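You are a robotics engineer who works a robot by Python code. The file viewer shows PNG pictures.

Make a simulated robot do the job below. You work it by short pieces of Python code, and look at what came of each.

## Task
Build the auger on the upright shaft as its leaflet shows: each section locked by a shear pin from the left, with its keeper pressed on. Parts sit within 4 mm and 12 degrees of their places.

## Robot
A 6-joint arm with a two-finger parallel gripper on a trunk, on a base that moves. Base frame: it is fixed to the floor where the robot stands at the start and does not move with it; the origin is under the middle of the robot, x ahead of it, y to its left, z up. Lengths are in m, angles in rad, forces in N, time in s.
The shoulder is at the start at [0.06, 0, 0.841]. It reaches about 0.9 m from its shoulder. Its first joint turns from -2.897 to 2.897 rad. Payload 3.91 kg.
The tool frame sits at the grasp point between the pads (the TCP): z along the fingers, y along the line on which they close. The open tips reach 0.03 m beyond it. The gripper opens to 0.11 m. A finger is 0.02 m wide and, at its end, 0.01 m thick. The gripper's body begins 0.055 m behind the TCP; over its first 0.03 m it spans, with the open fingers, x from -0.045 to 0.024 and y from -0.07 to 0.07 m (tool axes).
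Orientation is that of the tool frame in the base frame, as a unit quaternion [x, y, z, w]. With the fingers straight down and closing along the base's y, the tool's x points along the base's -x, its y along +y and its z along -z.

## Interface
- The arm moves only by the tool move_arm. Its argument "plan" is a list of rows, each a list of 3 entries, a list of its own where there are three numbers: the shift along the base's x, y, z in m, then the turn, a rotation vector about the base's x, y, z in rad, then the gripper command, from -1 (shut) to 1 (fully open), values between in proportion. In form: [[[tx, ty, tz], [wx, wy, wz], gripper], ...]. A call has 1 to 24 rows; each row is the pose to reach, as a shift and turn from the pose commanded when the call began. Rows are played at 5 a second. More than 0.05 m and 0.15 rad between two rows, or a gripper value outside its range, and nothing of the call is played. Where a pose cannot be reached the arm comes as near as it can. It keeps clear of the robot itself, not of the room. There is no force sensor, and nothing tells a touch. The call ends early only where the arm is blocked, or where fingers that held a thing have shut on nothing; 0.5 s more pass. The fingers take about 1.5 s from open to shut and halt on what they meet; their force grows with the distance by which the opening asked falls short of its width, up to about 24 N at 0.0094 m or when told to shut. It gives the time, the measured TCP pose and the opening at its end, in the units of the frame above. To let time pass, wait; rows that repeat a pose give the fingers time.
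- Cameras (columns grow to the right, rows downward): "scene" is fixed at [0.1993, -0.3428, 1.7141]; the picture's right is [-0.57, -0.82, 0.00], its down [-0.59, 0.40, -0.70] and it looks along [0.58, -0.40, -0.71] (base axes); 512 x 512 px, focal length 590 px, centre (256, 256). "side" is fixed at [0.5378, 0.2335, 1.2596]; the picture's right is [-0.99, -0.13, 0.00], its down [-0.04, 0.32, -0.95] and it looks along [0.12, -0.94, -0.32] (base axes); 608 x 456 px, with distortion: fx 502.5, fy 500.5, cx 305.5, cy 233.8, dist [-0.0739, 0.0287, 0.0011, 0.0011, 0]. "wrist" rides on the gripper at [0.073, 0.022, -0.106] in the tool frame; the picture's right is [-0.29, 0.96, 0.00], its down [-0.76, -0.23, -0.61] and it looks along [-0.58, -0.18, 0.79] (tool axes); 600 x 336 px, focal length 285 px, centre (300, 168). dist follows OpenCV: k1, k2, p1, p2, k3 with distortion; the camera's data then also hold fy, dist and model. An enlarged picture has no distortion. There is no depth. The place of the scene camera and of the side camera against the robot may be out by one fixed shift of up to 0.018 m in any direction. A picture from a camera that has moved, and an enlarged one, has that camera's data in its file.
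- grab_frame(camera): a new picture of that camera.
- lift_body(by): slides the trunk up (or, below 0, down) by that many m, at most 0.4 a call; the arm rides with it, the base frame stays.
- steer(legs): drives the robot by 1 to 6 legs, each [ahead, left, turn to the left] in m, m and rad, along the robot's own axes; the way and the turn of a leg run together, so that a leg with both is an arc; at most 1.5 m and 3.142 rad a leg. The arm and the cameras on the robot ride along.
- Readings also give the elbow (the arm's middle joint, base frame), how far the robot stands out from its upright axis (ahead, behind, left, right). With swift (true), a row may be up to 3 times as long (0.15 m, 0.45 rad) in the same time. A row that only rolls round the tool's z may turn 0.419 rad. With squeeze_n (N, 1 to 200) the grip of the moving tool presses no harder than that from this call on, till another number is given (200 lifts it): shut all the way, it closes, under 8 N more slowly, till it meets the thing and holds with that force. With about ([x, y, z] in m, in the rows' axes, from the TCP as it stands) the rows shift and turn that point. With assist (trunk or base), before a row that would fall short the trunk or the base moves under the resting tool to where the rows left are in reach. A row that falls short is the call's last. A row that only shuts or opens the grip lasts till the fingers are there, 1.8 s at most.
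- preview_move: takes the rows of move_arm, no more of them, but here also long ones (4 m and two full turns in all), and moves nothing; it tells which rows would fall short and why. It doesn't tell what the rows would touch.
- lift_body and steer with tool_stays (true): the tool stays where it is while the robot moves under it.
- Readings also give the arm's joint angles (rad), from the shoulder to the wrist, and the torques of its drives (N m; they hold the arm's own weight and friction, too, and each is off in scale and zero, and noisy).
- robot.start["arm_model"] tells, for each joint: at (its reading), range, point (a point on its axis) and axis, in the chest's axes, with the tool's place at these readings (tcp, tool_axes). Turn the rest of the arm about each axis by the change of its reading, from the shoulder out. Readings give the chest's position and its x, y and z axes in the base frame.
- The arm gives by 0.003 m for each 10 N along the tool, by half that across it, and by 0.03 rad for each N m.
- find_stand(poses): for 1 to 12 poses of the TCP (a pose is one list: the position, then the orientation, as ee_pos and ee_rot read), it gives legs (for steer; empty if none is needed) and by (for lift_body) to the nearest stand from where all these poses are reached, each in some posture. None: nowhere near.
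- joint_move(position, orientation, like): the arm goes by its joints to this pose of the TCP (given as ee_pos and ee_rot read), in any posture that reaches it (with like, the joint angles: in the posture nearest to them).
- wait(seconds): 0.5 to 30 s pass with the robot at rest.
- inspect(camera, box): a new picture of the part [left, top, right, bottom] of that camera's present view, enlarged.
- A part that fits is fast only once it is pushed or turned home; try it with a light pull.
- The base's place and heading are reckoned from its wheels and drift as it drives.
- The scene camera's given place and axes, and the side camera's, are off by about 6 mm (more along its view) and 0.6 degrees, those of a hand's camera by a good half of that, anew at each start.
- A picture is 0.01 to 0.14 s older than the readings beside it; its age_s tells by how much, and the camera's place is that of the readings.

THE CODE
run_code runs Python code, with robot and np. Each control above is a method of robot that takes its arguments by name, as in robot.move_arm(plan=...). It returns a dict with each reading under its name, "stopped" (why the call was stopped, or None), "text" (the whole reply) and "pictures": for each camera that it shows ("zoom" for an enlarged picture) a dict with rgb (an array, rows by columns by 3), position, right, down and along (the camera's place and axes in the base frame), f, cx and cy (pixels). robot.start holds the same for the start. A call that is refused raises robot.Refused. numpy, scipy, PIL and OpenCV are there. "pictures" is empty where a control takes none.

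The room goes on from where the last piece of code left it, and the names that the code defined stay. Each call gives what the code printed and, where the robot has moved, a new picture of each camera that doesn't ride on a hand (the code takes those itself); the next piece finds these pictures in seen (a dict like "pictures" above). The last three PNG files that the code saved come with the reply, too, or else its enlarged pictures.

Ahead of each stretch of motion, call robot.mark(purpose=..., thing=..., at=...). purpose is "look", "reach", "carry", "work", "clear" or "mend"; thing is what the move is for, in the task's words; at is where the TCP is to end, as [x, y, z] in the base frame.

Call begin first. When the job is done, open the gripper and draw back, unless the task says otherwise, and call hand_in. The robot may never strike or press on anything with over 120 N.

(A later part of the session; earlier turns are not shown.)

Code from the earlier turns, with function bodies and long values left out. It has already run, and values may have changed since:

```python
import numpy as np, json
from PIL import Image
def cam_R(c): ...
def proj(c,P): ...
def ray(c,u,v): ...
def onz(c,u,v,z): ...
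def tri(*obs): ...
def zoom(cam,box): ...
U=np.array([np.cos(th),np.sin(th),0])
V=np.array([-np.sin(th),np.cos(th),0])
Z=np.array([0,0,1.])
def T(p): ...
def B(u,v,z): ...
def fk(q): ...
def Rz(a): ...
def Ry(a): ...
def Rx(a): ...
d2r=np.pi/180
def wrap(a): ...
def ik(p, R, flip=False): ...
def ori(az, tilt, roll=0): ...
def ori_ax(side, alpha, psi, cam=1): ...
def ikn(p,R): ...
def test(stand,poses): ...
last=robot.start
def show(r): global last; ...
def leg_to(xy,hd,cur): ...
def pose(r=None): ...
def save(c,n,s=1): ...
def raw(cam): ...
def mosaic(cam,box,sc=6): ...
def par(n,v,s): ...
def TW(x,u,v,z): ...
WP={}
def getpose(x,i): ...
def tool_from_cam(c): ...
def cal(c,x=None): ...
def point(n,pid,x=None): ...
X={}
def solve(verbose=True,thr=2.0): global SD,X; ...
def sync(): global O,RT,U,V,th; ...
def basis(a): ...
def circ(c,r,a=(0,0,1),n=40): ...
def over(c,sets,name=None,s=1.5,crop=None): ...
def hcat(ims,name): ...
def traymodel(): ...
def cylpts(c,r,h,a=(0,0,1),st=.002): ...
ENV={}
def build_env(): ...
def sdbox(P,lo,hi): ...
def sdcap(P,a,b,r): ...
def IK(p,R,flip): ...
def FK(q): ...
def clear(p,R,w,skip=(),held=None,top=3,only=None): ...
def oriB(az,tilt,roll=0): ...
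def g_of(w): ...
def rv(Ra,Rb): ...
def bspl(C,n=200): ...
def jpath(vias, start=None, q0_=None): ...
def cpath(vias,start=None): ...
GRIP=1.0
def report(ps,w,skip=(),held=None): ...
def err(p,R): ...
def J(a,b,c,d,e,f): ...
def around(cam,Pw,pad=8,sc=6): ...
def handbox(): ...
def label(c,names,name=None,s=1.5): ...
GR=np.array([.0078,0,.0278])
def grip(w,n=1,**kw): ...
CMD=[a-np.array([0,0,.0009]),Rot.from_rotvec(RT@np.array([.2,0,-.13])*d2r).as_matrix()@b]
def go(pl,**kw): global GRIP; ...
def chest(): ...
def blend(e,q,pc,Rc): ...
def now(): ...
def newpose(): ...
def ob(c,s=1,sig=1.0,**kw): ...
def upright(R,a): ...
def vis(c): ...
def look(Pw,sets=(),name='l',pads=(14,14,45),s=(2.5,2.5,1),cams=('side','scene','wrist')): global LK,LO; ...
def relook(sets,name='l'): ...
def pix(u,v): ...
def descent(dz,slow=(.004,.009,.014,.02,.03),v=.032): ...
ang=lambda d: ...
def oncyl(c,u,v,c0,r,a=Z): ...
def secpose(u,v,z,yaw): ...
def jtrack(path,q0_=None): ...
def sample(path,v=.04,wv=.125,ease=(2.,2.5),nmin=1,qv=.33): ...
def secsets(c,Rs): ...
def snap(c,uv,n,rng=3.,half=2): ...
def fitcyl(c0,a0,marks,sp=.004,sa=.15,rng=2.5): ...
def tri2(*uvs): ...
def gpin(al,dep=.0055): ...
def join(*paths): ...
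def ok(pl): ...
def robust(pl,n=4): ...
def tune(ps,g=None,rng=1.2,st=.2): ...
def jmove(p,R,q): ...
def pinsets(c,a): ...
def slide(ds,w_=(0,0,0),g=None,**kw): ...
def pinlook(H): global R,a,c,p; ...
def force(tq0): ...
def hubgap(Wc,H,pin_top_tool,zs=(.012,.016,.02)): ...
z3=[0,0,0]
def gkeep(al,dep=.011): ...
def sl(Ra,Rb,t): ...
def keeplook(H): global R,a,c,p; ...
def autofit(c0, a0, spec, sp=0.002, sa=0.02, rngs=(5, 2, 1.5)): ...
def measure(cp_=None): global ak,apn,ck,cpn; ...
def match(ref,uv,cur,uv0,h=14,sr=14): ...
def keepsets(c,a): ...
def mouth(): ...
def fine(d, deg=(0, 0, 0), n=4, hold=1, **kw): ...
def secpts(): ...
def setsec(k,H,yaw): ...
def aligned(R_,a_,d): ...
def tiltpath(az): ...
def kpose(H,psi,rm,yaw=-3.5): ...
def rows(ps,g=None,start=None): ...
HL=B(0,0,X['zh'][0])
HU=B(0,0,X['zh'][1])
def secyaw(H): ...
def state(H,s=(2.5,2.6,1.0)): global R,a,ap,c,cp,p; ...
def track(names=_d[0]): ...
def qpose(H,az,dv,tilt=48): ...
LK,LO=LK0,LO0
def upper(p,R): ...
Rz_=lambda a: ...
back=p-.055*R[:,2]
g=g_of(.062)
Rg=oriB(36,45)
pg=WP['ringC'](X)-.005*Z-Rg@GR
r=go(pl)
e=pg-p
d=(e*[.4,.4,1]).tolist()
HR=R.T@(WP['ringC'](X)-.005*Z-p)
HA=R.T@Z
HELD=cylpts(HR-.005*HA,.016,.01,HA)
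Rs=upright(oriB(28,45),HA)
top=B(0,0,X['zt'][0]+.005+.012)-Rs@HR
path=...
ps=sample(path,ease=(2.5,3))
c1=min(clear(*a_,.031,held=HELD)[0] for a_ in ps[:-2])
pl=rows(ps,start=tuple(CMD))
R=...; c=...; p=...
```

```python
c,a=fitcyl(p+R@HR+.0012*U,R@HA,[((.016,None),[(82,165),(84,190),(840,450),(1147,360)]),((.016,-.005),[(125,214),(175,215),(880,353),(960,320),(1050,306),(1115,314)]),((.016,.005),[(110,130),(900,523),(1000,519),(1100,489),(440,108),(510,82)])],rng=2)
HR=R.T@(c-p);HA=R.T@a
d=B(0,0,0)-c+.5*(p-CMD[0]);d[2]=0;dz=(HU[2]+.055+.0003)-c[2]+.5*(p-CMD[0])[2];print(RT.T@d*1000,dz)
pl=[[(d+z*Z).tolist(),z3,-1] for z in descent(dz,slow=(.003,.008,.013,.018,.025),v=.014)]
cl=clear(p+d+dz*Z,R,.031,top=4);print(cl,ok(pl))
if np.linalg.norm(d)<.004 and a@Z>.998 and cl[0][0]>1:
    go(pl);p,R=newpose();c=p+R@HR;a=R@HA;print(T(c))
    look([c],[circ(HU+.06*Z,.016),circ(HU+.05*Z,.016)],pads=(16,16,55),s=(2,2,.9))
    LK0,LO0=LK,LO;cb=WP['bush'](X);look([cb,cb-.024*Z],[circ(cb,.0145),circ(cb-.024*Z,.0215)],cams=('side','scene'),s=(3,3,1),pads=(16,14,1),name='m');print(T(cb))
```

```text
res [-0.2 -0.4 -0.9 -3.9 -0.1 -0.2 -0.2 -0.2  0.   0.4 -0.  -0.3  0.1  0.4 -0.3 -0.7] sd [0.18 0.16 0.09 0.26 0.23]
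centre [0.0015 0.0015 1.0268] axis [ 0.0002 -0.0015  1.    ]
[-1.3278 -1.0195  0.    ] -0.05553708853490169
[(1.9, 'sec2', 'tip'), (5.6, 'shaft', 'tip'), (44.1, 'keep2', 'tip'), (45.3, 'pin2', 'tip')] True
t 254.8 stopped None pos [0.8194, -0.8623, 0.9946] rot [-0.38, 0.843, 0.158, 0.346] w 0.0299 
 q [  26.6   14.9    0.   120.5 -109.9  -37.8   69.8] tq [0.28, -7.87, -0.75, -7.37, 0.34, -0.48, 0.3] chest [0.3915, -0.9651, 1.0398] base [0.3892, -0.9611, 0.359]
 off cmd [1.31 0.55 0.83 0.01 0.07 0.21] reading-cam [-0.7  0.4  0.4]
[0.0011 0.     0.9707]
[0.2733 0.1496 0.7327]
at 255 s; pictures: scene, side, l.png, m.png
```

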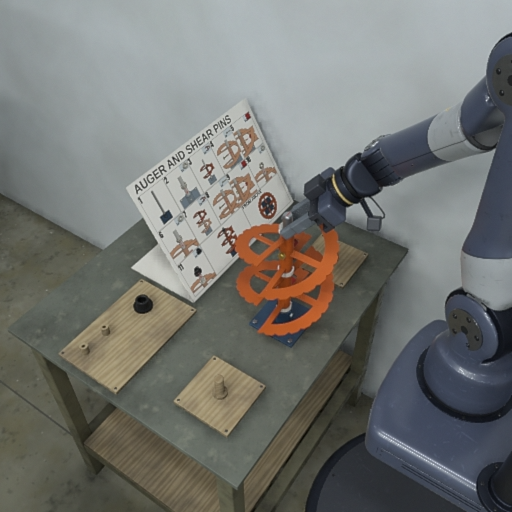

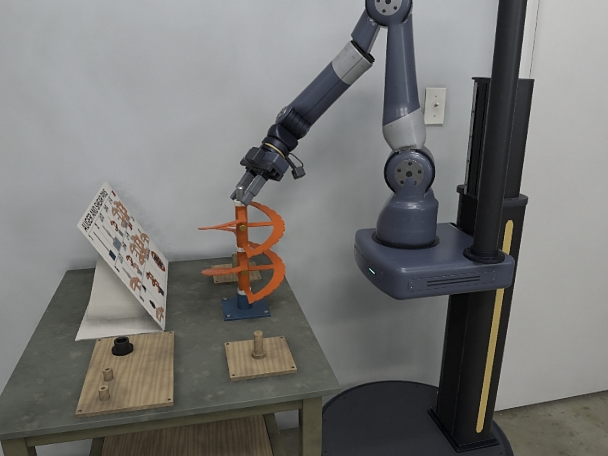

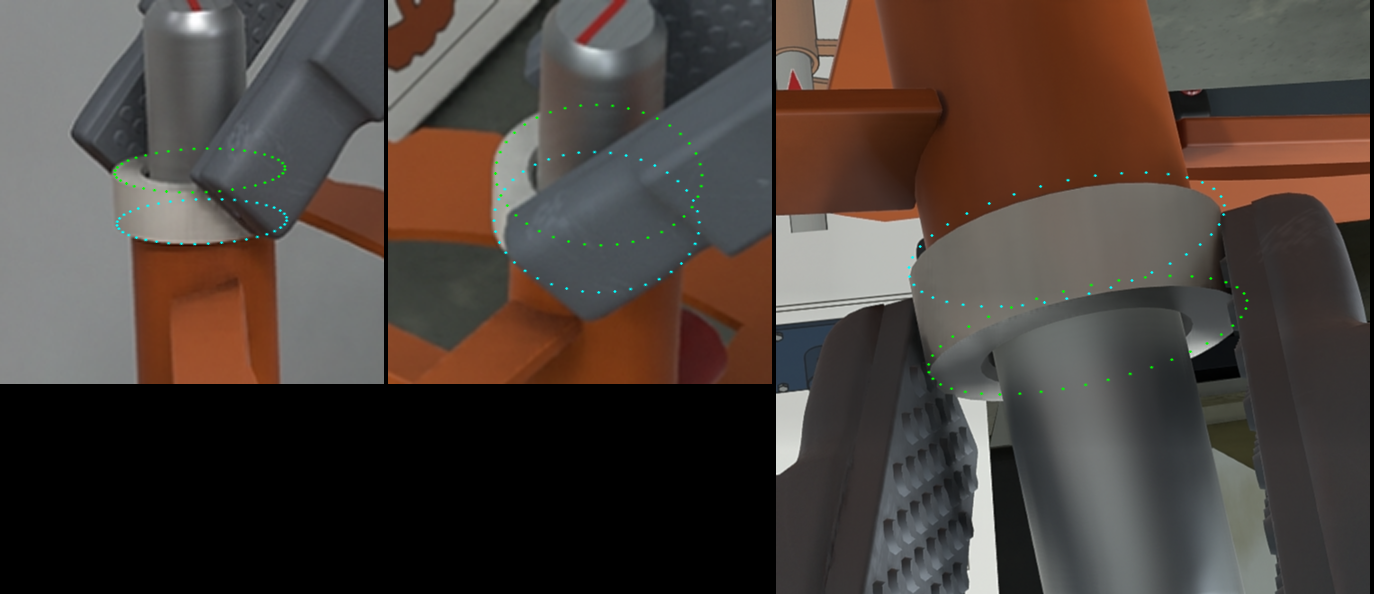

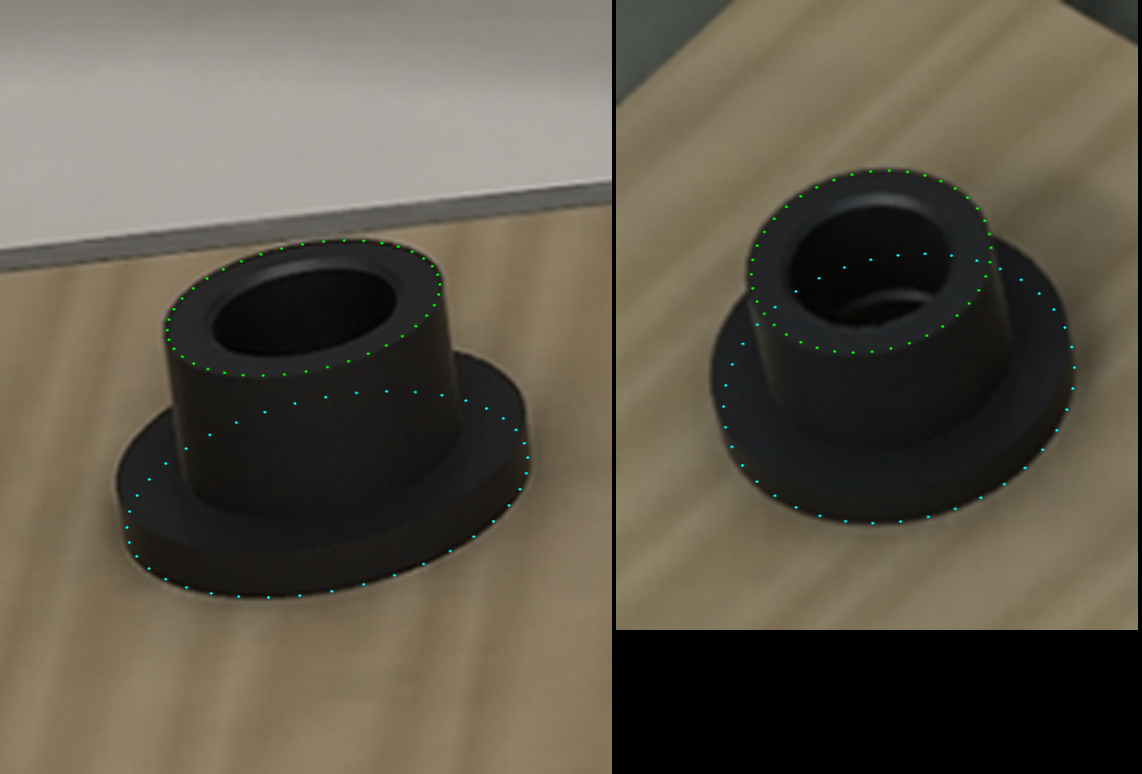

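```python
ENV['ring3']=cylpts(HU+.05*Z,.016,.01)
def armclear(p,R):
    q=IK(p,R,1)
    if q is None: return None
    c_,Rc=chest();A=Rz(-q[0]);s_=c_+Rc@[.06,0,0];el=s_+Rc@(A@Ry(q[1])@[-.03,0,.364]);e2=s_+Rc@(A@Ry(q[1])@[0,0,.30]);Pw=np.vstack([ENV['shaft'],ENV['sec2']])
    return round(1000*min(sdcap(Pw,s_,e2,.055).min(),sdcap(Pw,el,el+1e-4,.078).min()))
GB=np.array([0,0,.019])
for tilt in(15,20,25,35):
  for az in(-20,0,10,25,40):
    Rg=oriB(az,tilt);gb=gkeep(tilt,.015)[0];pg=cb-Rg@gb;q=IK(pg,Rg,1)
    print(tilt,az,clear(pg,Rg,.044,['bush'],top=3),armclear(pg,Rg),None if q is None else (np.round(q/d2r).astype(int),np.round(IK(pg,Rg,0)[4:]/d2r).astype(int)))
```

```text
15 -20 [(20.3, 'leaflet', 'body'), (55.3, 'holderA', 'finger'), (60.9, 'sec2', 'fore')] 102 (array([ -11,   78,    0,   43,  169,  -46, -142]), array([-11,  46,  38]))
15 0 [(18.0, 'leaflet', 'body'), (56.0, 'sec2', 'fore'), (57.3, 'holderA', 'finger')] 102 (array([  -9,   77,    0,   46,  176,  -43, -168]), array([-4, 43, 12]))
15 10 [(12.0, 'leaflet', 'body'), (53.6, 'sec2', 'fore'), (57.7, 'holderA', 'finger')] 99 (array([  -8,   77,    0,   46, -179,  -42,  178]), array([ 1, 42, -2]))
15 25 [(3.6, 'leaflet', 'body'), (50.6, 'sec2', 'fore'), (59.7, 'holderA', 'tip')] 93 (array([  -7,   77,    0,   45, -173,  -43,  158]), array([  7,  43, -22]))
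15 40 [(-1.1, 'leaflet', 'body'), (48.4, 'sec2', 'fore'), (59.9, 'shaft', 'fore')] 83 (array([  -6,   78,    0,   43, -169,  -47,  139]), array([ 11,  47, -41]))
20 -20 [(22.0, 'leaflet', 'body'), (55.1, 'holderA', 'finger'), (60.6, 'sec2', 'fore')] 114 (array([ -12,   76,    0,   49,  163,  -39, -136]), array([-17,  39,  44]))
20 0 [(18.0, 'leaflet', 'body'), (51.6, 'sec2', 'fore'), (57.6, 'holderA', 'finger')] 113 (array([ -10,   75,    0,   52,  174,  -34, -166]), array([-6, 34, 14]))
20 10 [(11.8, 'leaflet', 'body'), (47.6, 'sec2', 'fore'), (58.4, 'holderA', 'finger')] 109 (array([  -8,   75,    0,   52, -179,  -33,  178]), array([ 1, 33, -2]))
20 25 [(1.6, 'leaflet', 'body'), (43.5, 'sec2', 'fore'), (59.2, 'holderA', 'tip')] 101 (array([  -7,   75,    0,   51, -169,  -35,  154]), array([ 11,  35, -26]))
20 40 [(-4.9, 'leaflet', 'body'), (41.8, 'sec2', 'fore'), (54.8, 'shaft', 'fore')] 90 (array([  -5,   76,    0,   48, -162,  -40,  133]), array([ 18,  40, -47]))
25 -20 [(24.9, 'leaflet', 'body'), (55.0, 'holderA', 'finger'), (58.6, 'sec2', 'fore')] 124 (array([ -13,   75,    0,   53,  155,  -33, -128]), array([-25,  33,  52]))
25 0 [(18.0, 'leaflet', 'body'), (44.6, 'sec2', 'fore'), (58.1, 'holderA', 'finger')] 121 (array([ -10,   73,    0,   57,  170,  -26, -162]), array([-10,  26,  18]))
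25 10 [(11.8, 'leaflet', 'body'), (38.7, 'sec2', 'fore'), (58.4, 'holderA', 'tip')] 117 (array([  -8,   73,    0,   57, -179,  -25,  177]), array([ 1, 25, -3]))
25 25 [(-0.1, 'leaflet', 'body'), (33.2, 'sec2', 'fore'), (58.8, 'holderA', 'tip')] 108 (array([  -6,   74,    0,   56, -163,  -28,  148]), array([ 17,  28, -32]))
25 40 [(-7.7, 'leaflet', 'body'), (32.2, 'sec2', 'fore'), (47.7, 'shaft', 'fore')] 94 (array([  -4,   75,    0,   52, -154,  -35,  125]), array([ 26,  35, -55]))
35 -20 [(32.7, 'leaflet', 'body'), (52.6, 'sec2', 'fore'), (54.7, 'holderA', 'finger')] 136 (array([ -15,   74,    0,   60,  129,  -25, -101]), array([-51,  25,  79]))
35 0 [(18.1, 'leaflet', 'body'), (26.7, 'sec2', 'fore'), (59.1, 'holderA', 'finger')] 131 (array([ -11,   72,    0,   65,  144,  -11, -136]), array([-36,  11,  44]))
35 10 [(11.6, 'leaflet', 'body'), (15.8, 'sec2', 'fore'), (58.2, 'holderA', 'tip')] 125 (array([  -8,   72,    0,   65, -174,   -8,  172]), array([ 6,  8, -8]))
35 25 [(-2.6, 'leaflet', 'body'), (6.5, 'sec2', 'fore'), (44.5, 'shaft', 'fore')] 113 (array([  -5,   73,    0,   64, -132,  -15,  117]), array([ 48,  15, -63]))
35 40 [(-12.5, 'leaflet', 'body'), (7.1, 'sec2', 'fore'), (29.1, 'shaft', 'fore')] 96 (array([  -2,   74,    0,   59, -129,  -27,   99]), array([ 51,  27, -81]))
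at 255 s; pictures: none, as the robot has not moved
```

```python
g=g_of(.046);d=(RT@np.array([-.0006,0,-.0006])).tolist()
robot.mark(purpose='clear',thing='third spacer ring',at=(CMD[0]-.04*CMD[1][:,2]).tolist())
go([[d,z3,-1],[d,z3,g]])
TB=22;Rg=oriB(-20,TB);gb=gkeep(TB,.0135)[0];pg=cb-Rg@gb;print(gb,clear(pg,Rg,.044,['bush']),np.round(IK(pg,Rg,0)/d2r))
p,R=CMD[0].copy(),CMD[1].copy();ex=(p-.025*R[:,2]+.008*Z,R)
path=join(cpath([ex],tuple(CMD)),jpath([(p-.05*R[:,2]+.025*Z,R,1),J(10,-3,118,-55,-8,58),J(-10,12,98,-32,28,45),J(-16,48,62,-22,46,44),(pg+.075*Z+.012*V,Rg,0),(pg+.025*Z,Rg,0),(pg+.004*Z,Rg,0)],ex))
ps=sample(path,wv=.147,v=.042,ease=(2,4));report(ps,.046,skip=['bush']);pl=rows(ps,start=tuple(CMD));print(len(ps),robust(pl) if len(pl)<25 else None)
```

```text
t 255.5 stopped None pos [0.8186, -0.8638, 0.9929] rot [-0.38, 0.843, 0.158, 0.346] w 0.046 
 q [  26.7   14.9    0.   120.6 -109.9  -37.9   69.7] tq [-0.15, -8.01, -0.56, -6.66, 0.39, -0.47, 0.3] chest [0.3915, -0.9651, 1.0398] base [0.3892, -0.9611, 0.359]
 off cmd [ 1.11 -0.04  0.67  0.01  0.11  0.18] reading-cam [-1.1 -0.2 -0.5]
[0.0004 0.     0.0175] [(23.0, 'leaflet', 'body'), (55.3, 'holderA', 'finger'), (60.8, 'sec2', 'fore')] [-12.  75.   0.  51. -20.  37.  47.]
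[-0.023 -0.012  1.006] [  28   12    0  121 -113  -40   73] [(10.2, 'ring3', 'tip'), (13.3, 'shaft', 'tip')]
[-0.027 -0.019  1.041] [  30    7    0  120 -117  -43   78] [(16.5, 'shaft', 'tip'), (38.4, 'ring3', 'tip')]
[-0.005 -0.017  1.075] [  28    4    0  119 -109  -39   77] [(40.4, 'shaft', 'tip'), (72.0, 'ring3', 'tip')]
[ 0.018 -0.015  1.105] [ 24   2   0 118 -99 -33  74] [(75.9, 'shaft', 'tip'), (105.4, 'ring3', 'tip')]
[ 0.038 -0.014  1.132] [ 20   1   0 117 -87 -25  69] [(112.2, 'shaft', 'tip'), (134.8, 'ring3', 'cam')]
[ 0.056 -0.012  1.152] [ 15   1   0 116 -73 -16  64] [(110.7, 'shaft', 'cam'), (135.3, 'ring3', 'cam')]
[ 0.072 -0.002  1.158] [  8   2   0 113 -58  -4  58] [(114.5, 'shaft', 'cam'), (141.1, 'ring3', 'cam')]
[0.091 0.021 1.149] [  1   5   0 107 -45   9  52] [(124.9, 'shaft', 'cam'), (151.0, 'ring3', 'cam')]
[0.115 0.051 1.132] [ -5  11   0 100 -38  20  49] [(138.3, 'shaft', 'cam'), (156.3, 'sec2', 'cam')]
[0.14  0.078 1.113] [ -9  17   0  93 -33  27  47] [(141.2, 'shaft', 'body'), (153.4, 'sec2', 'cam')]
[0.166 0.102 1.09 ] [-11  24   0  86 -30  32  45] [(149.5, 'shaft', 'body'), (153.0, 'sec2', 'cam')]
[0.191 0.123 1.064] [-13  31   0  79 -27  37  45] [(152.5, 'leaflet', 'tip'), (153.4, 'sec2', 'tip')]
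[0.213 0.14  1.034] [-14  37   0  73 -25  40  44] [(122.3, 'leaflet', 'tip'), (151.4, 'sec2', 'body')]
[0.232 0.154 1.   ] [-14  44   0  67 -23  42  44] [(95.6, 'leaflet', 'tip'), (143.5, 'sec2', 'body')]
[0.247 0.163 0.962] [-15  50   0  63 -22  44  44] [(74.8, 'leaflet', 'tip'), (138.8, 'sec2', 'body')]
[0.258 0.168 0.922] [-15  56   0  59 -20  44  44] [(60.5, 'leaflet', 'tip'), (137.0, 'sec2', 'body')]
[0.264 0.168 0.881] [-14  61   0  56 -19  44  45] [(53.0, 'leaflet', 'tip'), (125.6, 'holderA', 'tip')]
[0.268 0.163 0.84 ] [-14  66   0  54 -19  42  45] [(47.4, 'leaflet', 'finger'), (90.1, 'holderA', 'tip')]
[0.268 0.158 0.803] [-13  70   0  52 -19  41  45] [(40.0, 'leaflet', 'body'), (66.6, 'holderA', 'tip')]
[0.268 0.154 0.776] [-13  72   0  52 -19  39  46] [(28.8, 'leaflet', 'body'), (59.6, 'holderA', 'tip')]
[0.268 0.152 0.759] [-12  74   0  51 -19  38  46] [(24.3, 'leaflet', 'body'), (56.5, 'holderA', 'finger')]
[0.268 0.152 0.753] [-12  75   0  51 -20  37  46] [(23.4, 'leaflet', 'body'), (55.0, 'holderA', 'finger')]
22 5
at 256 s; pictures: scene, side
```

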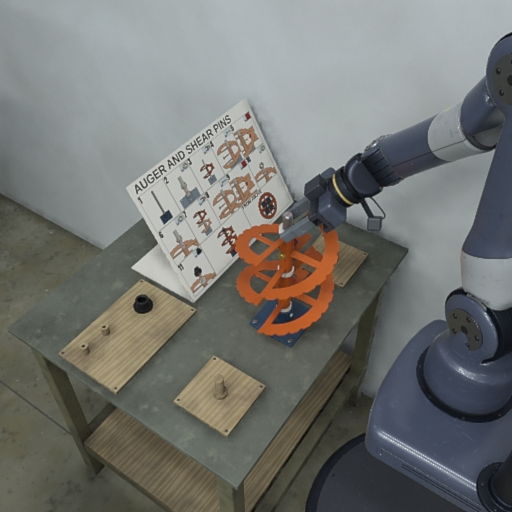

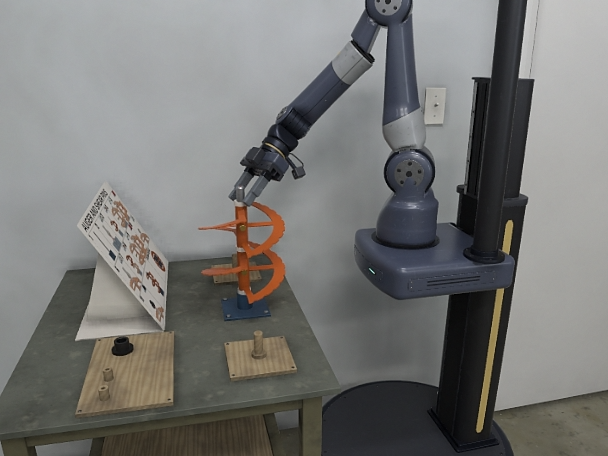

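```python
path=join(cpath([ex],tuple(CMD)),jpath([(p-.05*R[:,2]+.02*Z,R,1),J(10,3,127,-42,-10,48),J(-10,18,104,-28,26,44),J(-16,50,63,-22,44,44),(pg+.075*Z+.012*V,Rg,0),(pg+.025*Z,Rg,0),(pg+.004*Z,Rg,0)],ex))
ps=sample(path,wv=.147,v=.04,ease=(2,4));report(ps[:12],.046,skip=['bush']);pl=rows(ps,start=tuple(CMD));c1=min(clear(*a_,.046,['bush','ring3'])[0] for a_ in path[200::3]);print(len(ps),c1)
if len(pl)<25 and robust(pl)==5 and c1[0]>10:
    robot.mark(purpose='reach',thing='bushing',at=pg.tolist())
    go(pl);p,R=newpose();print(RT.T@(pg-p)*1000)
    look([cb,cb-.024*Z],[circ(cb,.0145),circ(cb-.024*Z,.0215)],s=(2,2,.7),pads=(16,14,50))
```

```text
[-0.022 -0.012  1.006] [  28   12    0  121 -113  -40   73] [(9.8, 'ring3', 'tip'), (13.3, 'shaft', 'tip')]
[-0.028 -0.017  1.038] [  30    7    0  121 -115  -42   77] [(16.3, 'shaft', 'tip'), (36.2, 'ring3', 'tip')]
[-0.007 -0.011  1.062] [  27    5    0  121 -104  -38   73] [(28.7, 'shaft', 'tip'), (60.1, 'ring3', 'tip')]
[ 0.013 -0.008  1.077] [ 23   5   0 122 -91 -31  68] [(51.2, 'shaft', 'tip'), (79.6, 'ring3', 'tip')]
[ 0.029 -0.007  1.084] [ 18   5   0 122 -75 -23  62] [(66.7, 'shaft', 'tip'), (92.5, 'ring3', 'tip')]
[ 0.039 -0.004  1.077] [ 12   6   0 121 -60 -13  56] [(68.0, 'shaft', 'finger'), (91.8, 'ring3', 'tip')]
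[0.049 0.009 1.062] [  6   8   0 119 -46  -2  50] [(54.5, 'shaft', 'finger'), (77.5, 'ring3', 'tip')]
[0.065 0.035 1.045] [ -1  12   0 113 -36  10  46] [(48.2, 'shaft', 'finger'), (68.2, 'ring3', 'finger')]
[0.091 0.063 1.034] [ -6  18   0 105 -31  19  45] [(54.4, 'shaft', 'body'), (74.9, 'sec2', 'tip')]
[0.12  0.088 1.025] [ -9  24   0  97 -28  26  44] [(73.6, 'sec2', 'tip'), (77.2, 'shaft', 'body')]
[0.151 0.11  1.014] [-11  30   0  89 -26  31  44] [(87.9, 'sec2', 'tip'), (108.1, 'shaft', 'body')]
[0.181 0.13  0.998] [-13  36   0  81 -25  36  44] [(107.1, 'sec2', 'body'), (130.4, 'leaflet', 'tip')]
21 (14.1, 'shaft', 'tip')
t 260.7 stopped None pos [1.0264, -0.6172, 0.7563] rot [-0.002, 0.982, -0.001, 0.191] w 0.046 
 q [-12.4  74.6   0.   51.  -19.8  37.3  46.8] tq [0.17, -21.29, -0.56, -7.57, -0.19, -0.54, 0.25] chest [0.392, -0.9634, 1.0399] base [0.3892, -0.9611, 0.359]
 off cmd [-0.55 -0.63  2.81 -0.16  0.   -0.16] reading-cam [-0.7 -0.3  0.4]
[ 0.5533  0.6293 -6.806 ]
at 261 s; pictures: scene, side, l.png
```

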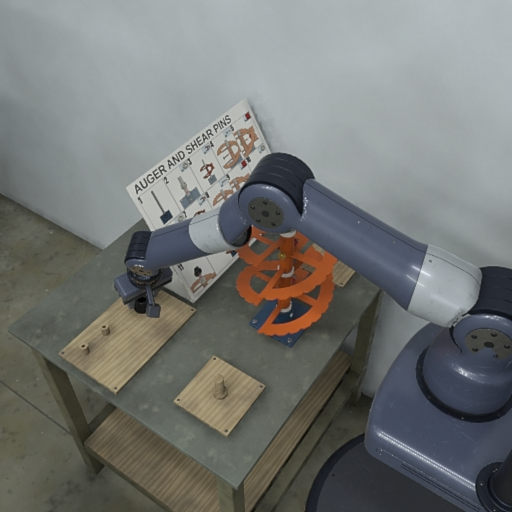

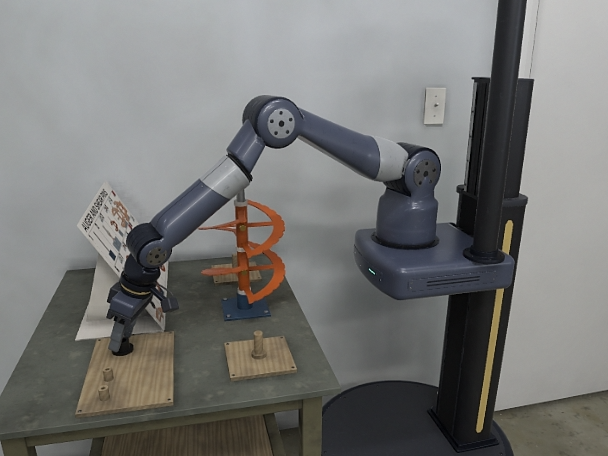

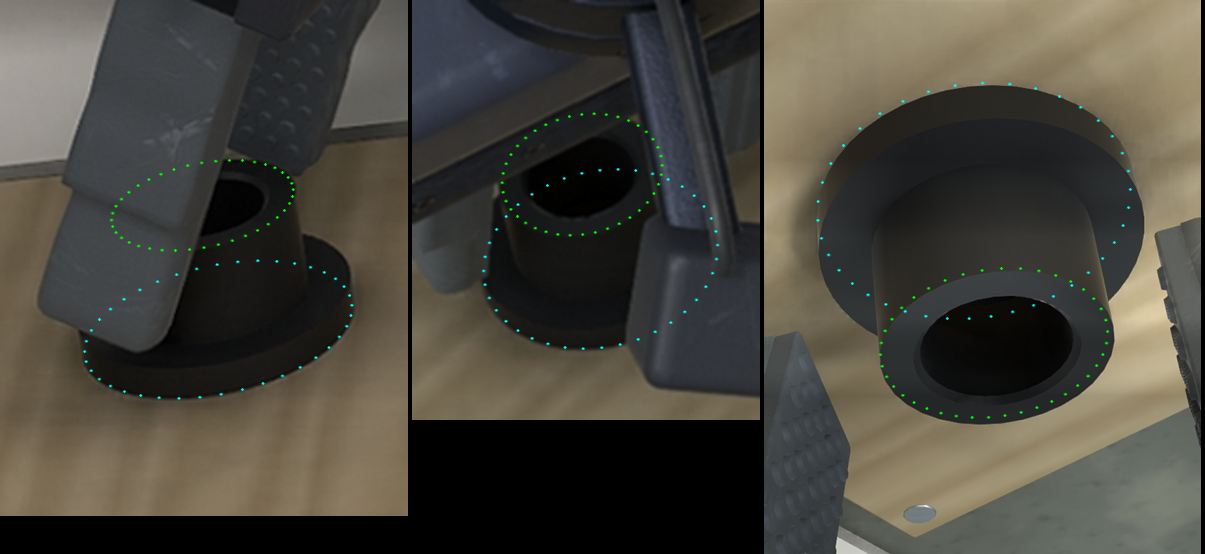

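```python
d=(RT@np.array([.0004,.0005,-.005])).tolist()
go([[d,z3,GRIP],[d,z3,GRIP],[d,z3,-1]],squeeze_n=20);p,R=newpose()
HB=R.T@(cb-p);print(HB);HB[1]=0;HA=R.T@Z;LB=.024
HELD=np.vstack([cylpts(HB-LB*HA,.0215,.006,HA),cylpts(HB-LB*HA,.0145,LB,HA)]);ENV.pop('bush')
Rs=upright(oriB(-15,TB),HA);top=B(0,0,X['zt'][0]+LB+.012)-Rs@HB
p,R=CMD[0].copy(),CMD[1].copy()
path=cpath([(p+.035*Z,R),(p+.12*Z-.005*U+.012*V,R),(B(.20,.15,1.03),Rg),(top+.05*Z+.03*V+.05*U,Rs),(top+.025*Z,Rs),(top,Rs)],tuple(CMD))
ps=sample(path,ease=(2.5,3));report(ps,.029,held=HELD);c1=min(clear(*a_,.029,held=HELD)[0] for a_ in ps[:-2]);pl=rows(ps,start=tuple(CMD))
if .026<last['width']<.031 and robust(pl,2)==3 and c1[0]>15:
    robot.mark(purpose='carry',thing='bushing',at=(HU+(.06+LB)*Z-Rs@HB).tolist())
    go(pl);p,R=newpose();c=p+R@HB;a=R@HA
    look([c,B(0,0,X['zt'][0])],[circ(c,.0145,a),circ(c-LB*a,.0215,a),circ(B(0,0,X['zt'][0]-.0035),.0095)],s=(2,2,.8),pads=(16,18,50))
```

```text
t 262.3 stopped None pos [1.0268, -0.6164, 0.75] rot [-0.001, 0.982, -0.002, 0.191] w 0.0283 
 q [-12.5  75.3   0.   50.7 -20.   37.   47.1] tq [-0.18, -21.03, -0.6, -8.32, -0.22, -0.41, 0.2] chest [0.392, -0.9634, 1.0398] base [0.3892, -0.9611, 0.359]
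 off cmd [-1.03 -0.21  2.05 -0.17  0.07 -0.22] reading-cam [-0.  -0.6 -0.1]
[0.0002 0.     0.0187]
[0.268 0.152 0.76 ] [-12  74   0  51 -19  38  46] [(24.9, 'leaflet', 'body'), (64.3, 'holderA', 'finger')]
[0.267 0.154 0.788] [-13  71   0  52 -19  39  45] [(33.2, 'leaflet', 'body'), (70.6, 'holderA', 'tip')]
[0.263 0.157 0.825] [-13  67   0  54 -18  42  45] [(48.5, 'leaflet', 'finger'), (85.3, 'holderA', 'held')]
[0.256 0.159 0.863] [-13  62   0  56 -17  45  44] [(52.1, 'leaflet', 'tip'), (112.0, 'holderA', 'held')]
[0.247 0.159 0.9  ] [-14  57   0  58 -17  47  43] [(59.0, 'leaflet', 'tip'), (122.0, 'sec2', 'body')]
[0.234 0.156 0.936] [-14  52   0  61 -16  49  42] [(75.0, 'leaflet', 'tip'), (119.8, 'sec2', 'body')]
[0.218 0.15  0.97 ] [-13  47   0  64 -15  51  41] [(93.9, 'leaflet', 'held'), (121.9, 'sec2', 'body')]
[0.198 0.14  1.   ] [-13  42   0  67 -15  53  39] [(114.4, 'leaflet', 'held'), (128.2, 'sec2', 'held')]
[0.174 0.126 1.027] [-12  36   0  72 -14  53  37] [(112.1, 'sec2', 'held'), (138.9, 'leaflet', 'held')]
[0.148 0.109 1.049] [-10  31   0  77 -13  54  35] [(101.0, 'sec2', 'held'), (134.0, 'shaft', 'body')]
[0.121 0.09  1.067] [ -8  25   0  81 -12  54  31] [(98.0, 'sec2', 'held'), (123.5, 'shaft', 'finger')]
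[0.092 0.069 1.081] [ -6  20   0  86 -10  54  28] [(93.4, 'shaft', 'held'), (102.4, 'sec2', 'held')]
[0.062 0.048 1.09 ] [-3 15  0 91 -9 54 23] [(65.8, 'shaft', 'held'), (86.4, 'ring3', 'held')]
[0.031 0.026 1.093] [ 0 10  0 96 -7 53 18] [(46.5, 'shaft', 'held'), (77.0, 'ring3', 'held')]
[0.004 0.009 1.085] [  3   6   0 102  -6  51  15] [(35.9, 'shaft', 'held'), (68.0, 'ring3', 'held')]
[-0.006  0.002  1.069] [  5   6   0 105  -5  48  13] [(20.6, 'shaft', 'held'), (52.2, 'ring3', 'held')]
[-0.007  0.002  1.061] [  5   6   0 106  -6  46  13] [(13.3, 'shaft', 'held'), (44.6, 'ring3', 'held')]
t 266.6 stopped None pos [0.8225, -0.852, 1.0594] rot [-0.048, 0.98, 0.005, 0.191] w 0.0283 
 q [  4.8   6.6   0.  105.9  -5.8  46.2  13.4] tq [0.04, -6.93, -0.61, -9.29, -0.1, -0.76, 0.25] chest [0.3915, -0.9639, 1.0401] base [0.3892, -0.9611, 0.359]
 off cmd [ 0.39  0.04 -2.28 -0.21  0.17  0.12] reading-cam [-0.5 -0.1  0.4]
at 267 s; pictures: scene, side, l.png
```

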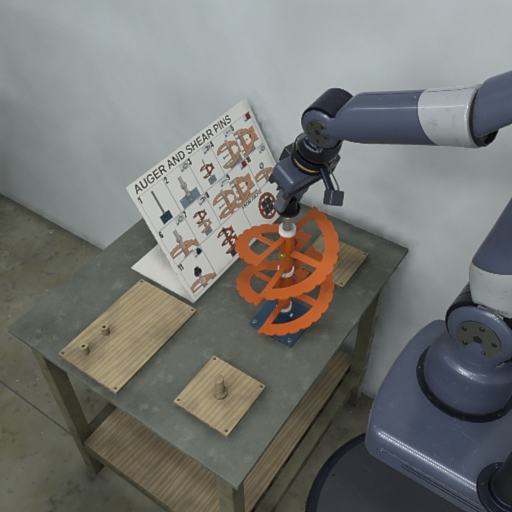

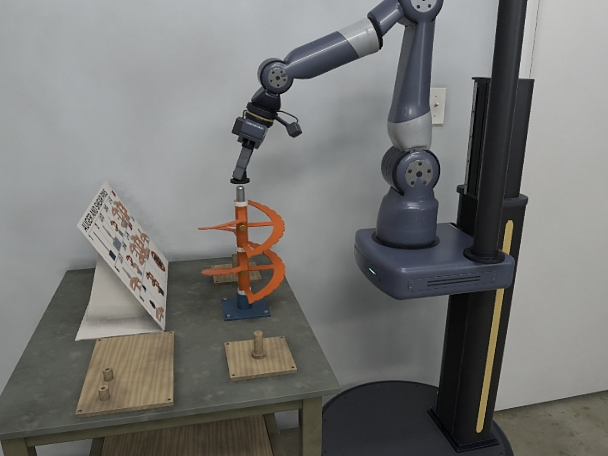

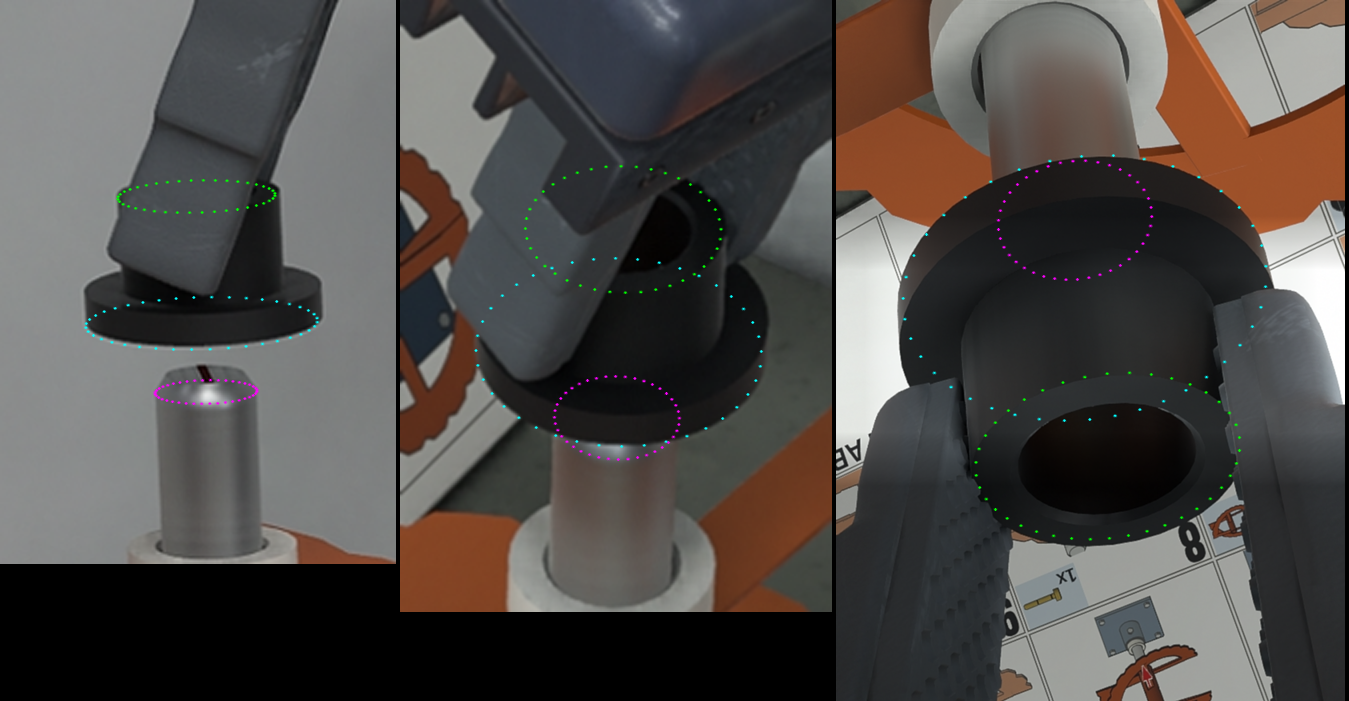

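```python
tq0=np.array(last['joint torques']);dz=(HU[2]+.06+LB)-(c[2]+.0004);print(dz)
zs=descent(dz,slow=(.003,.007,.011,.016,.022),v=.01)+[dz-.0015,dz-.003,dz-.003]
go([[(z*Z-.0002*U).tolist(),z3,-1] for z in zs]);p,R=newpose();c=p+R@HB;print(T(c)*1000,force(tq0))
look([c,HU+.05*Z],[circ(HU+(.06+LB)*Z,.0145),circ(HU+.06*Z,.0215)],s=(2.5,2,.8),pads=(16,18,50))
```

```text
-0.042731543986071374
t 269.7 stopped None pos [0.8231, -0.8526, 1.0154] rot [-0.048, 0.98, 0.006, 0.191] w 0.0283 
 q [  4.9  10.5   0.  110.4  -6.7  37.6  14.6] tq [0.25, -7.72, -0.77, -7.29, -0.09, -0.27, 0.21] chest [0.3915, -0.9638, 1.0402] base [0.3892, -0.9611, 0.359]
 off cmd [ 0.3  -0.4  -0.17 -0.15  0.03  0.16] reading-cam [ 0.1 -0.5  0. ]
[  0.0958  -0.4268 997.9452] [-6.   0.3  2.3]
at 270 s; pictures: scene, side, l.png
```

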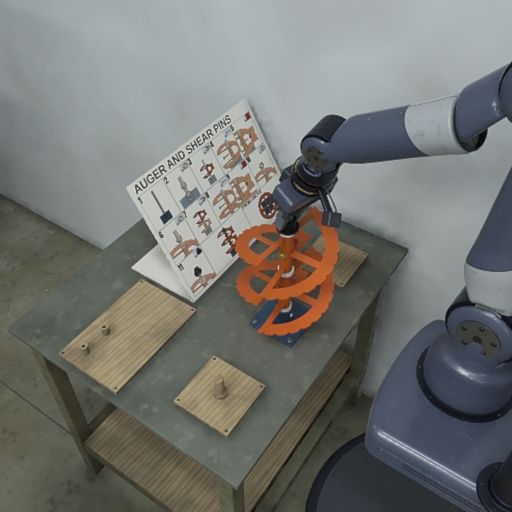

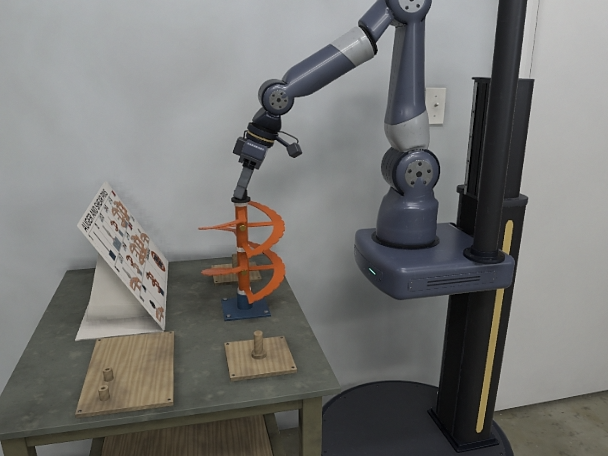

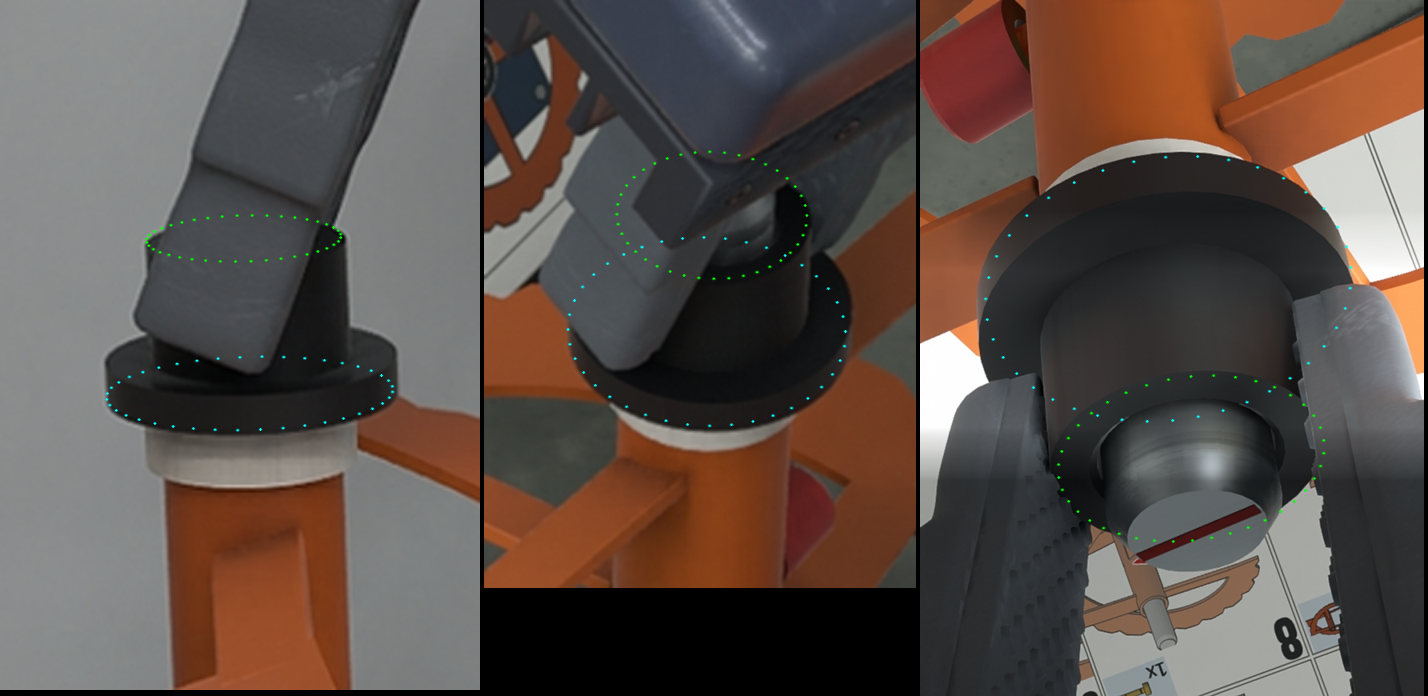

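```python
tq0=np.array(last['joint torques']);im0=np.array(Image.open('l.png'))[:,:480]
slide([(0,0,-1),(0,0,-2),(0,0,-2)]);p,R=newpose();print(T(p+R@HB)*1000,force(tq0))
look([c,HU+.05*Z],[circ(HU+(.06+LB)*Z,.0145),circ(HU+.06*Z,.0215)],s=(2.5,2,.8),pads=(16,18,50))
```

```text
t 270.4 stopped None pos [0.8236, -0.853, 1.0152] rot [-0.047, 0.98, 0.007, 0.191] w 0.0283 
 q [  5.   10.6   0.  110.3  -6.5  37.5  14.4] tq [-0.22, -6.73, -0.63, -6.33, -0.21, -0.13, 0.24] chest [0.3913, -0.9638, 1.0402] base [0.3892, -0.9611, 0.359]
 off cmd [ 1.03 -0.6   1.76 -0.06 -0.05  0.17] reading-cam [-0.3 -0.8 -0.1]
[  0.8553  -0.5955 997.8821] [ 0.1  0.9 -2.5]
at 270 s; pictures: scene, side, l.png
```

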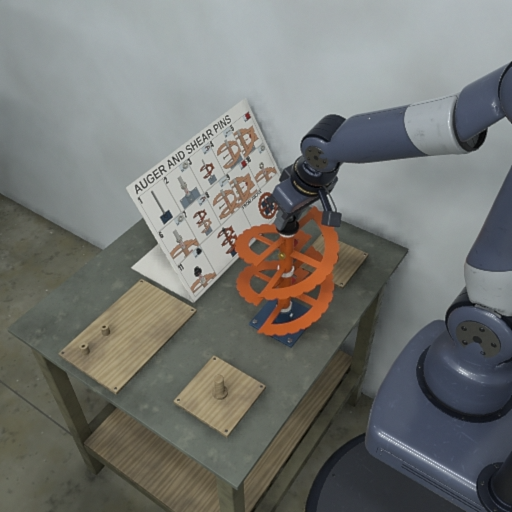

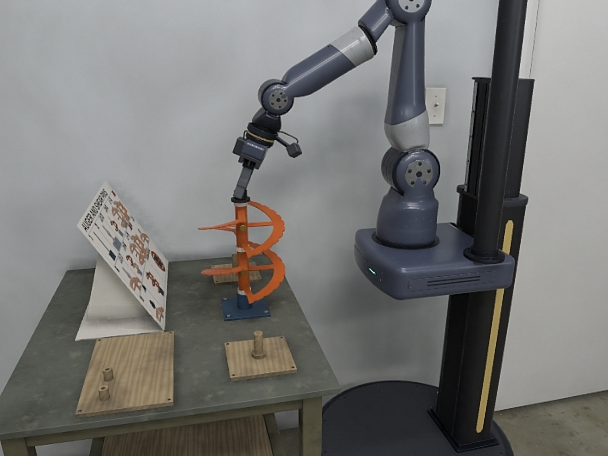

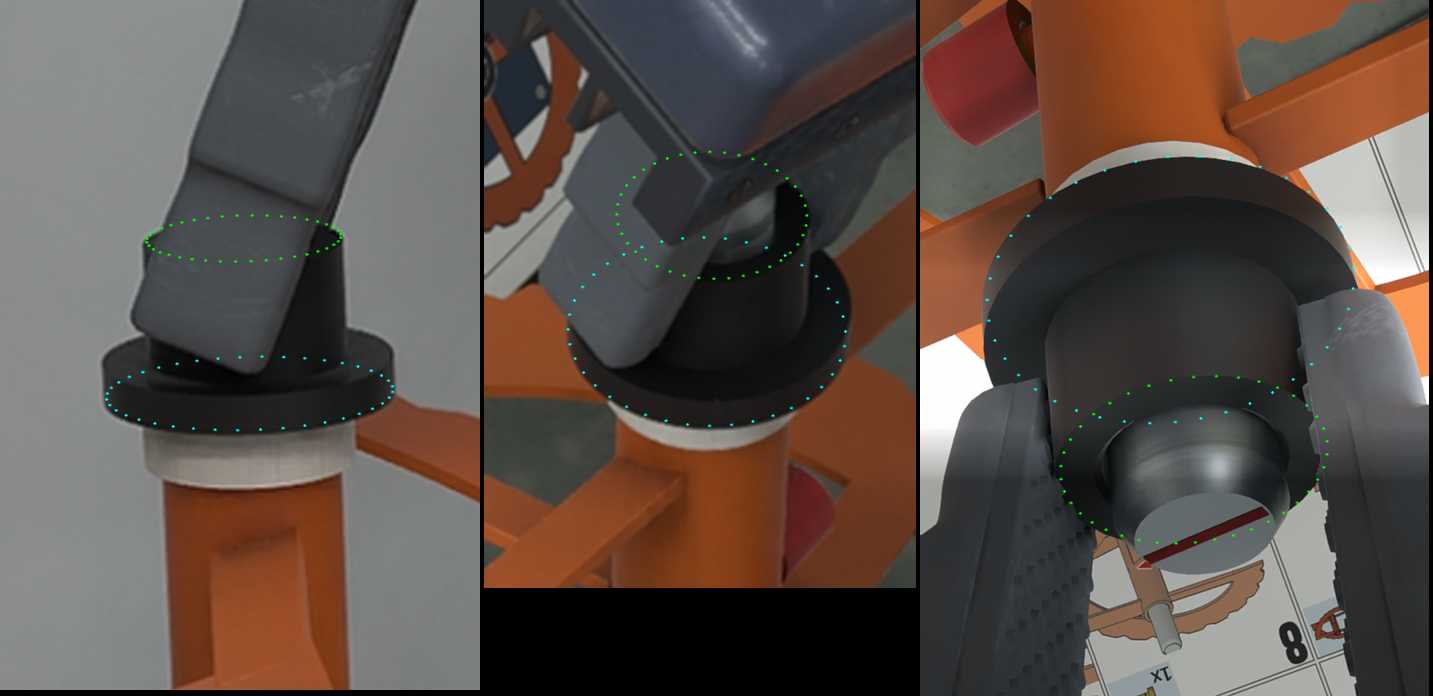

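```python
ENV['bush2']=cylpts(HU+.06*Z,.0145,LB)
p,R=CMD[0].copy(),CMD[1].copy();end=p+.09*Z-.10*U-.02*V;g=g_of(.055)
robot.mark(purpose='clear',thing='bushing',at=end.tolist())
ps=sample(cpath([(p-.05*R[:,2],R),(end,R)],tuple(CMD)),v=.03,ease=(2.5,3));print([clear(*a_,.055)[0] for a_ in ps])
pl=[[[0,0,.002],z3,-1],[[0,0,.002],z3,g]]+rows(ps,[g,g_of(.08)],tuple(CMD));assert ok(pl)
go(pl);newpose()
print(secyaw(HL),secyaw(HU))
look([B(0,0,1.015),B(0,0,.72),HL+.1*U,HL-.1*U,HU+.1*V,HU-.1*V],[],s=(1,1,1),pads=(8,8,8),cams=('side','scene'));print(Image.open('l.png').size)
z=robot.inspect(camera='scene',box=[120,90,300,305]);Image.fromarray(z['pictures']['zoom']['rgb']).resize((900,1075)).save('m.png')
```

```text
[(12.7, 'bush2', 'tip'), (14.5, 'bush2', 'tip'), (26.5, 'shaft', 'tip'), (45.0, 'shaft', 'tip'), (65.7, 'shaft', 'tip'), (84.1, 'shaft', 'tip'), (95.5, 'shaft', 'tip'), (99.8, 'shaft', 'tip')]
t 273.2 stopped None pos [0.7348, -0.9054, 1.1055] rot [-0.047, 0.981, 0.007, 0.19] w 0.0806 
 q [ 12.2 -12.7   0.  113.7  -1.7  57.1   3.6] tq [0.12, -1.78, -0.66, -10.29, -0.03, -0.54, 0.24] chest [0.391, -0.964, 1.0401] base [0.3892, -0.9611, 0.359]
 off cmd [ 0.56  0.27  1.95 -0.11  0.05  0.03] reading-cam [-1.3  0.1  0. ]
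(np.float64(-0.47), 0.99) (np.float64(0.09), 0.95)
(1190, 810)
at 273 s; pictures: scene, side, l.png, m.png
```

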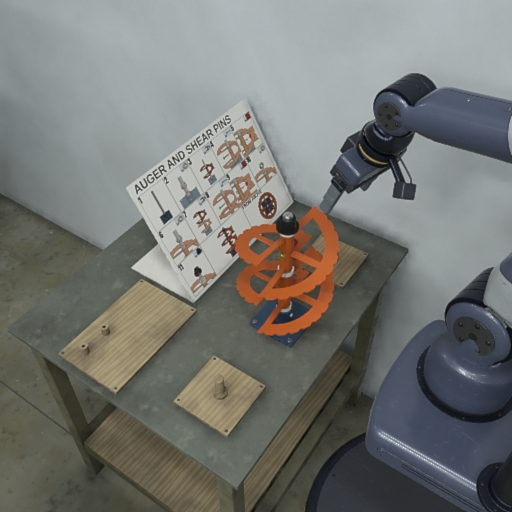

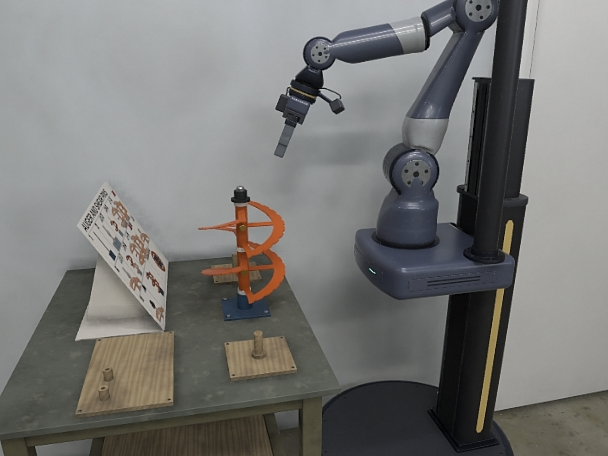

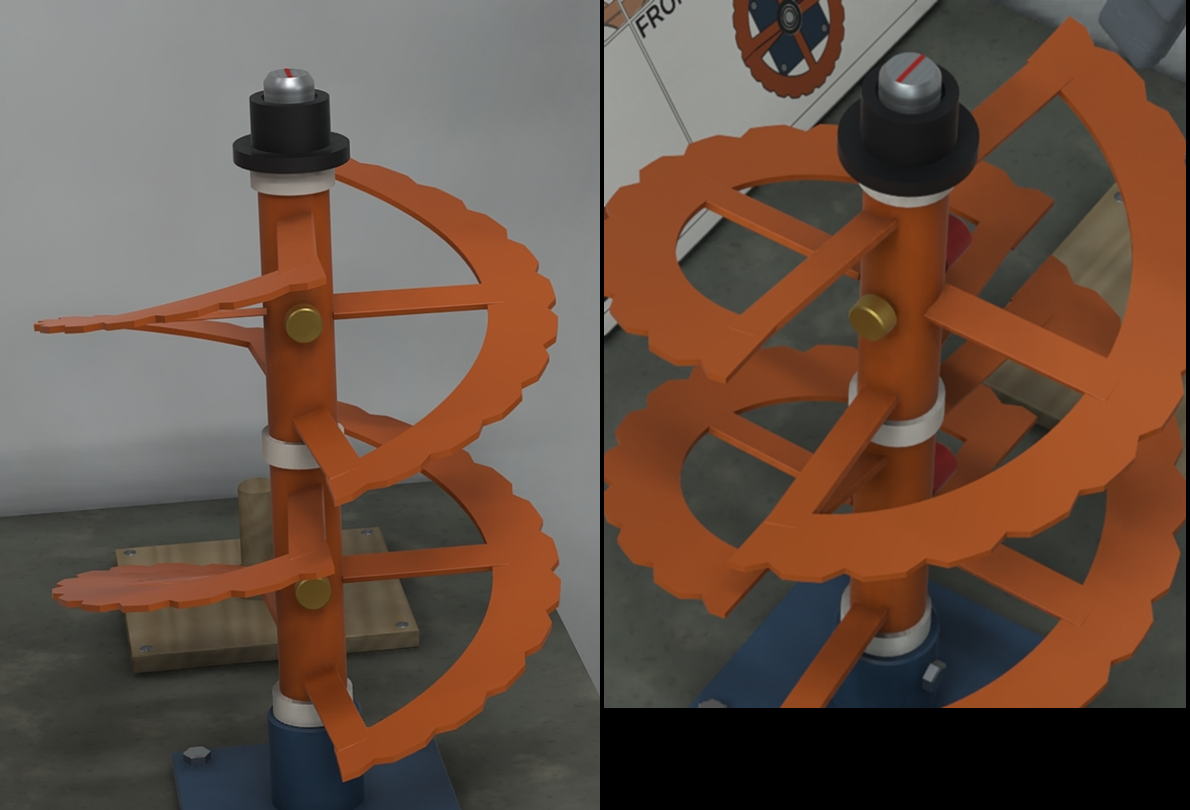

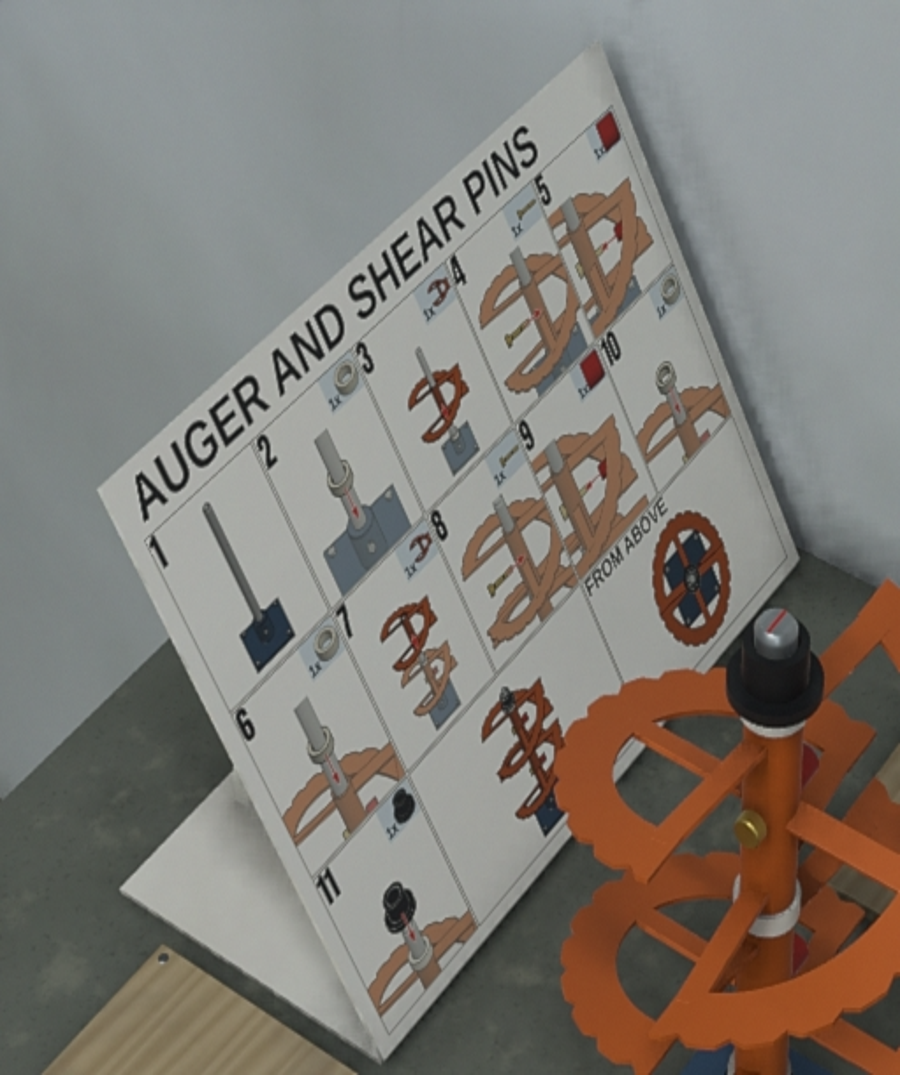

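```python
ims=[]
for H_ in(HU,HL):
    look([H_+.025*V,H_-.035*V],pinsets(H_+.0208*V-.0004*Z,-V)[:2]+keepsets(H_-.0316*V-.0004*Z,V),s=(2.5,2.5,3),pads=(8,8,10));ims.append(np.array(Image.open('l.png')))
W_=max(i.shape[1] for i in ims);Image.fromarray(np.vstack([np.pad(i,((0,4),(0,W_-i.shape[1]),(0,0))) for i in ims])).save('l.png')
```

```text
at 273 s; pictures: none, as the robot has not moved
```

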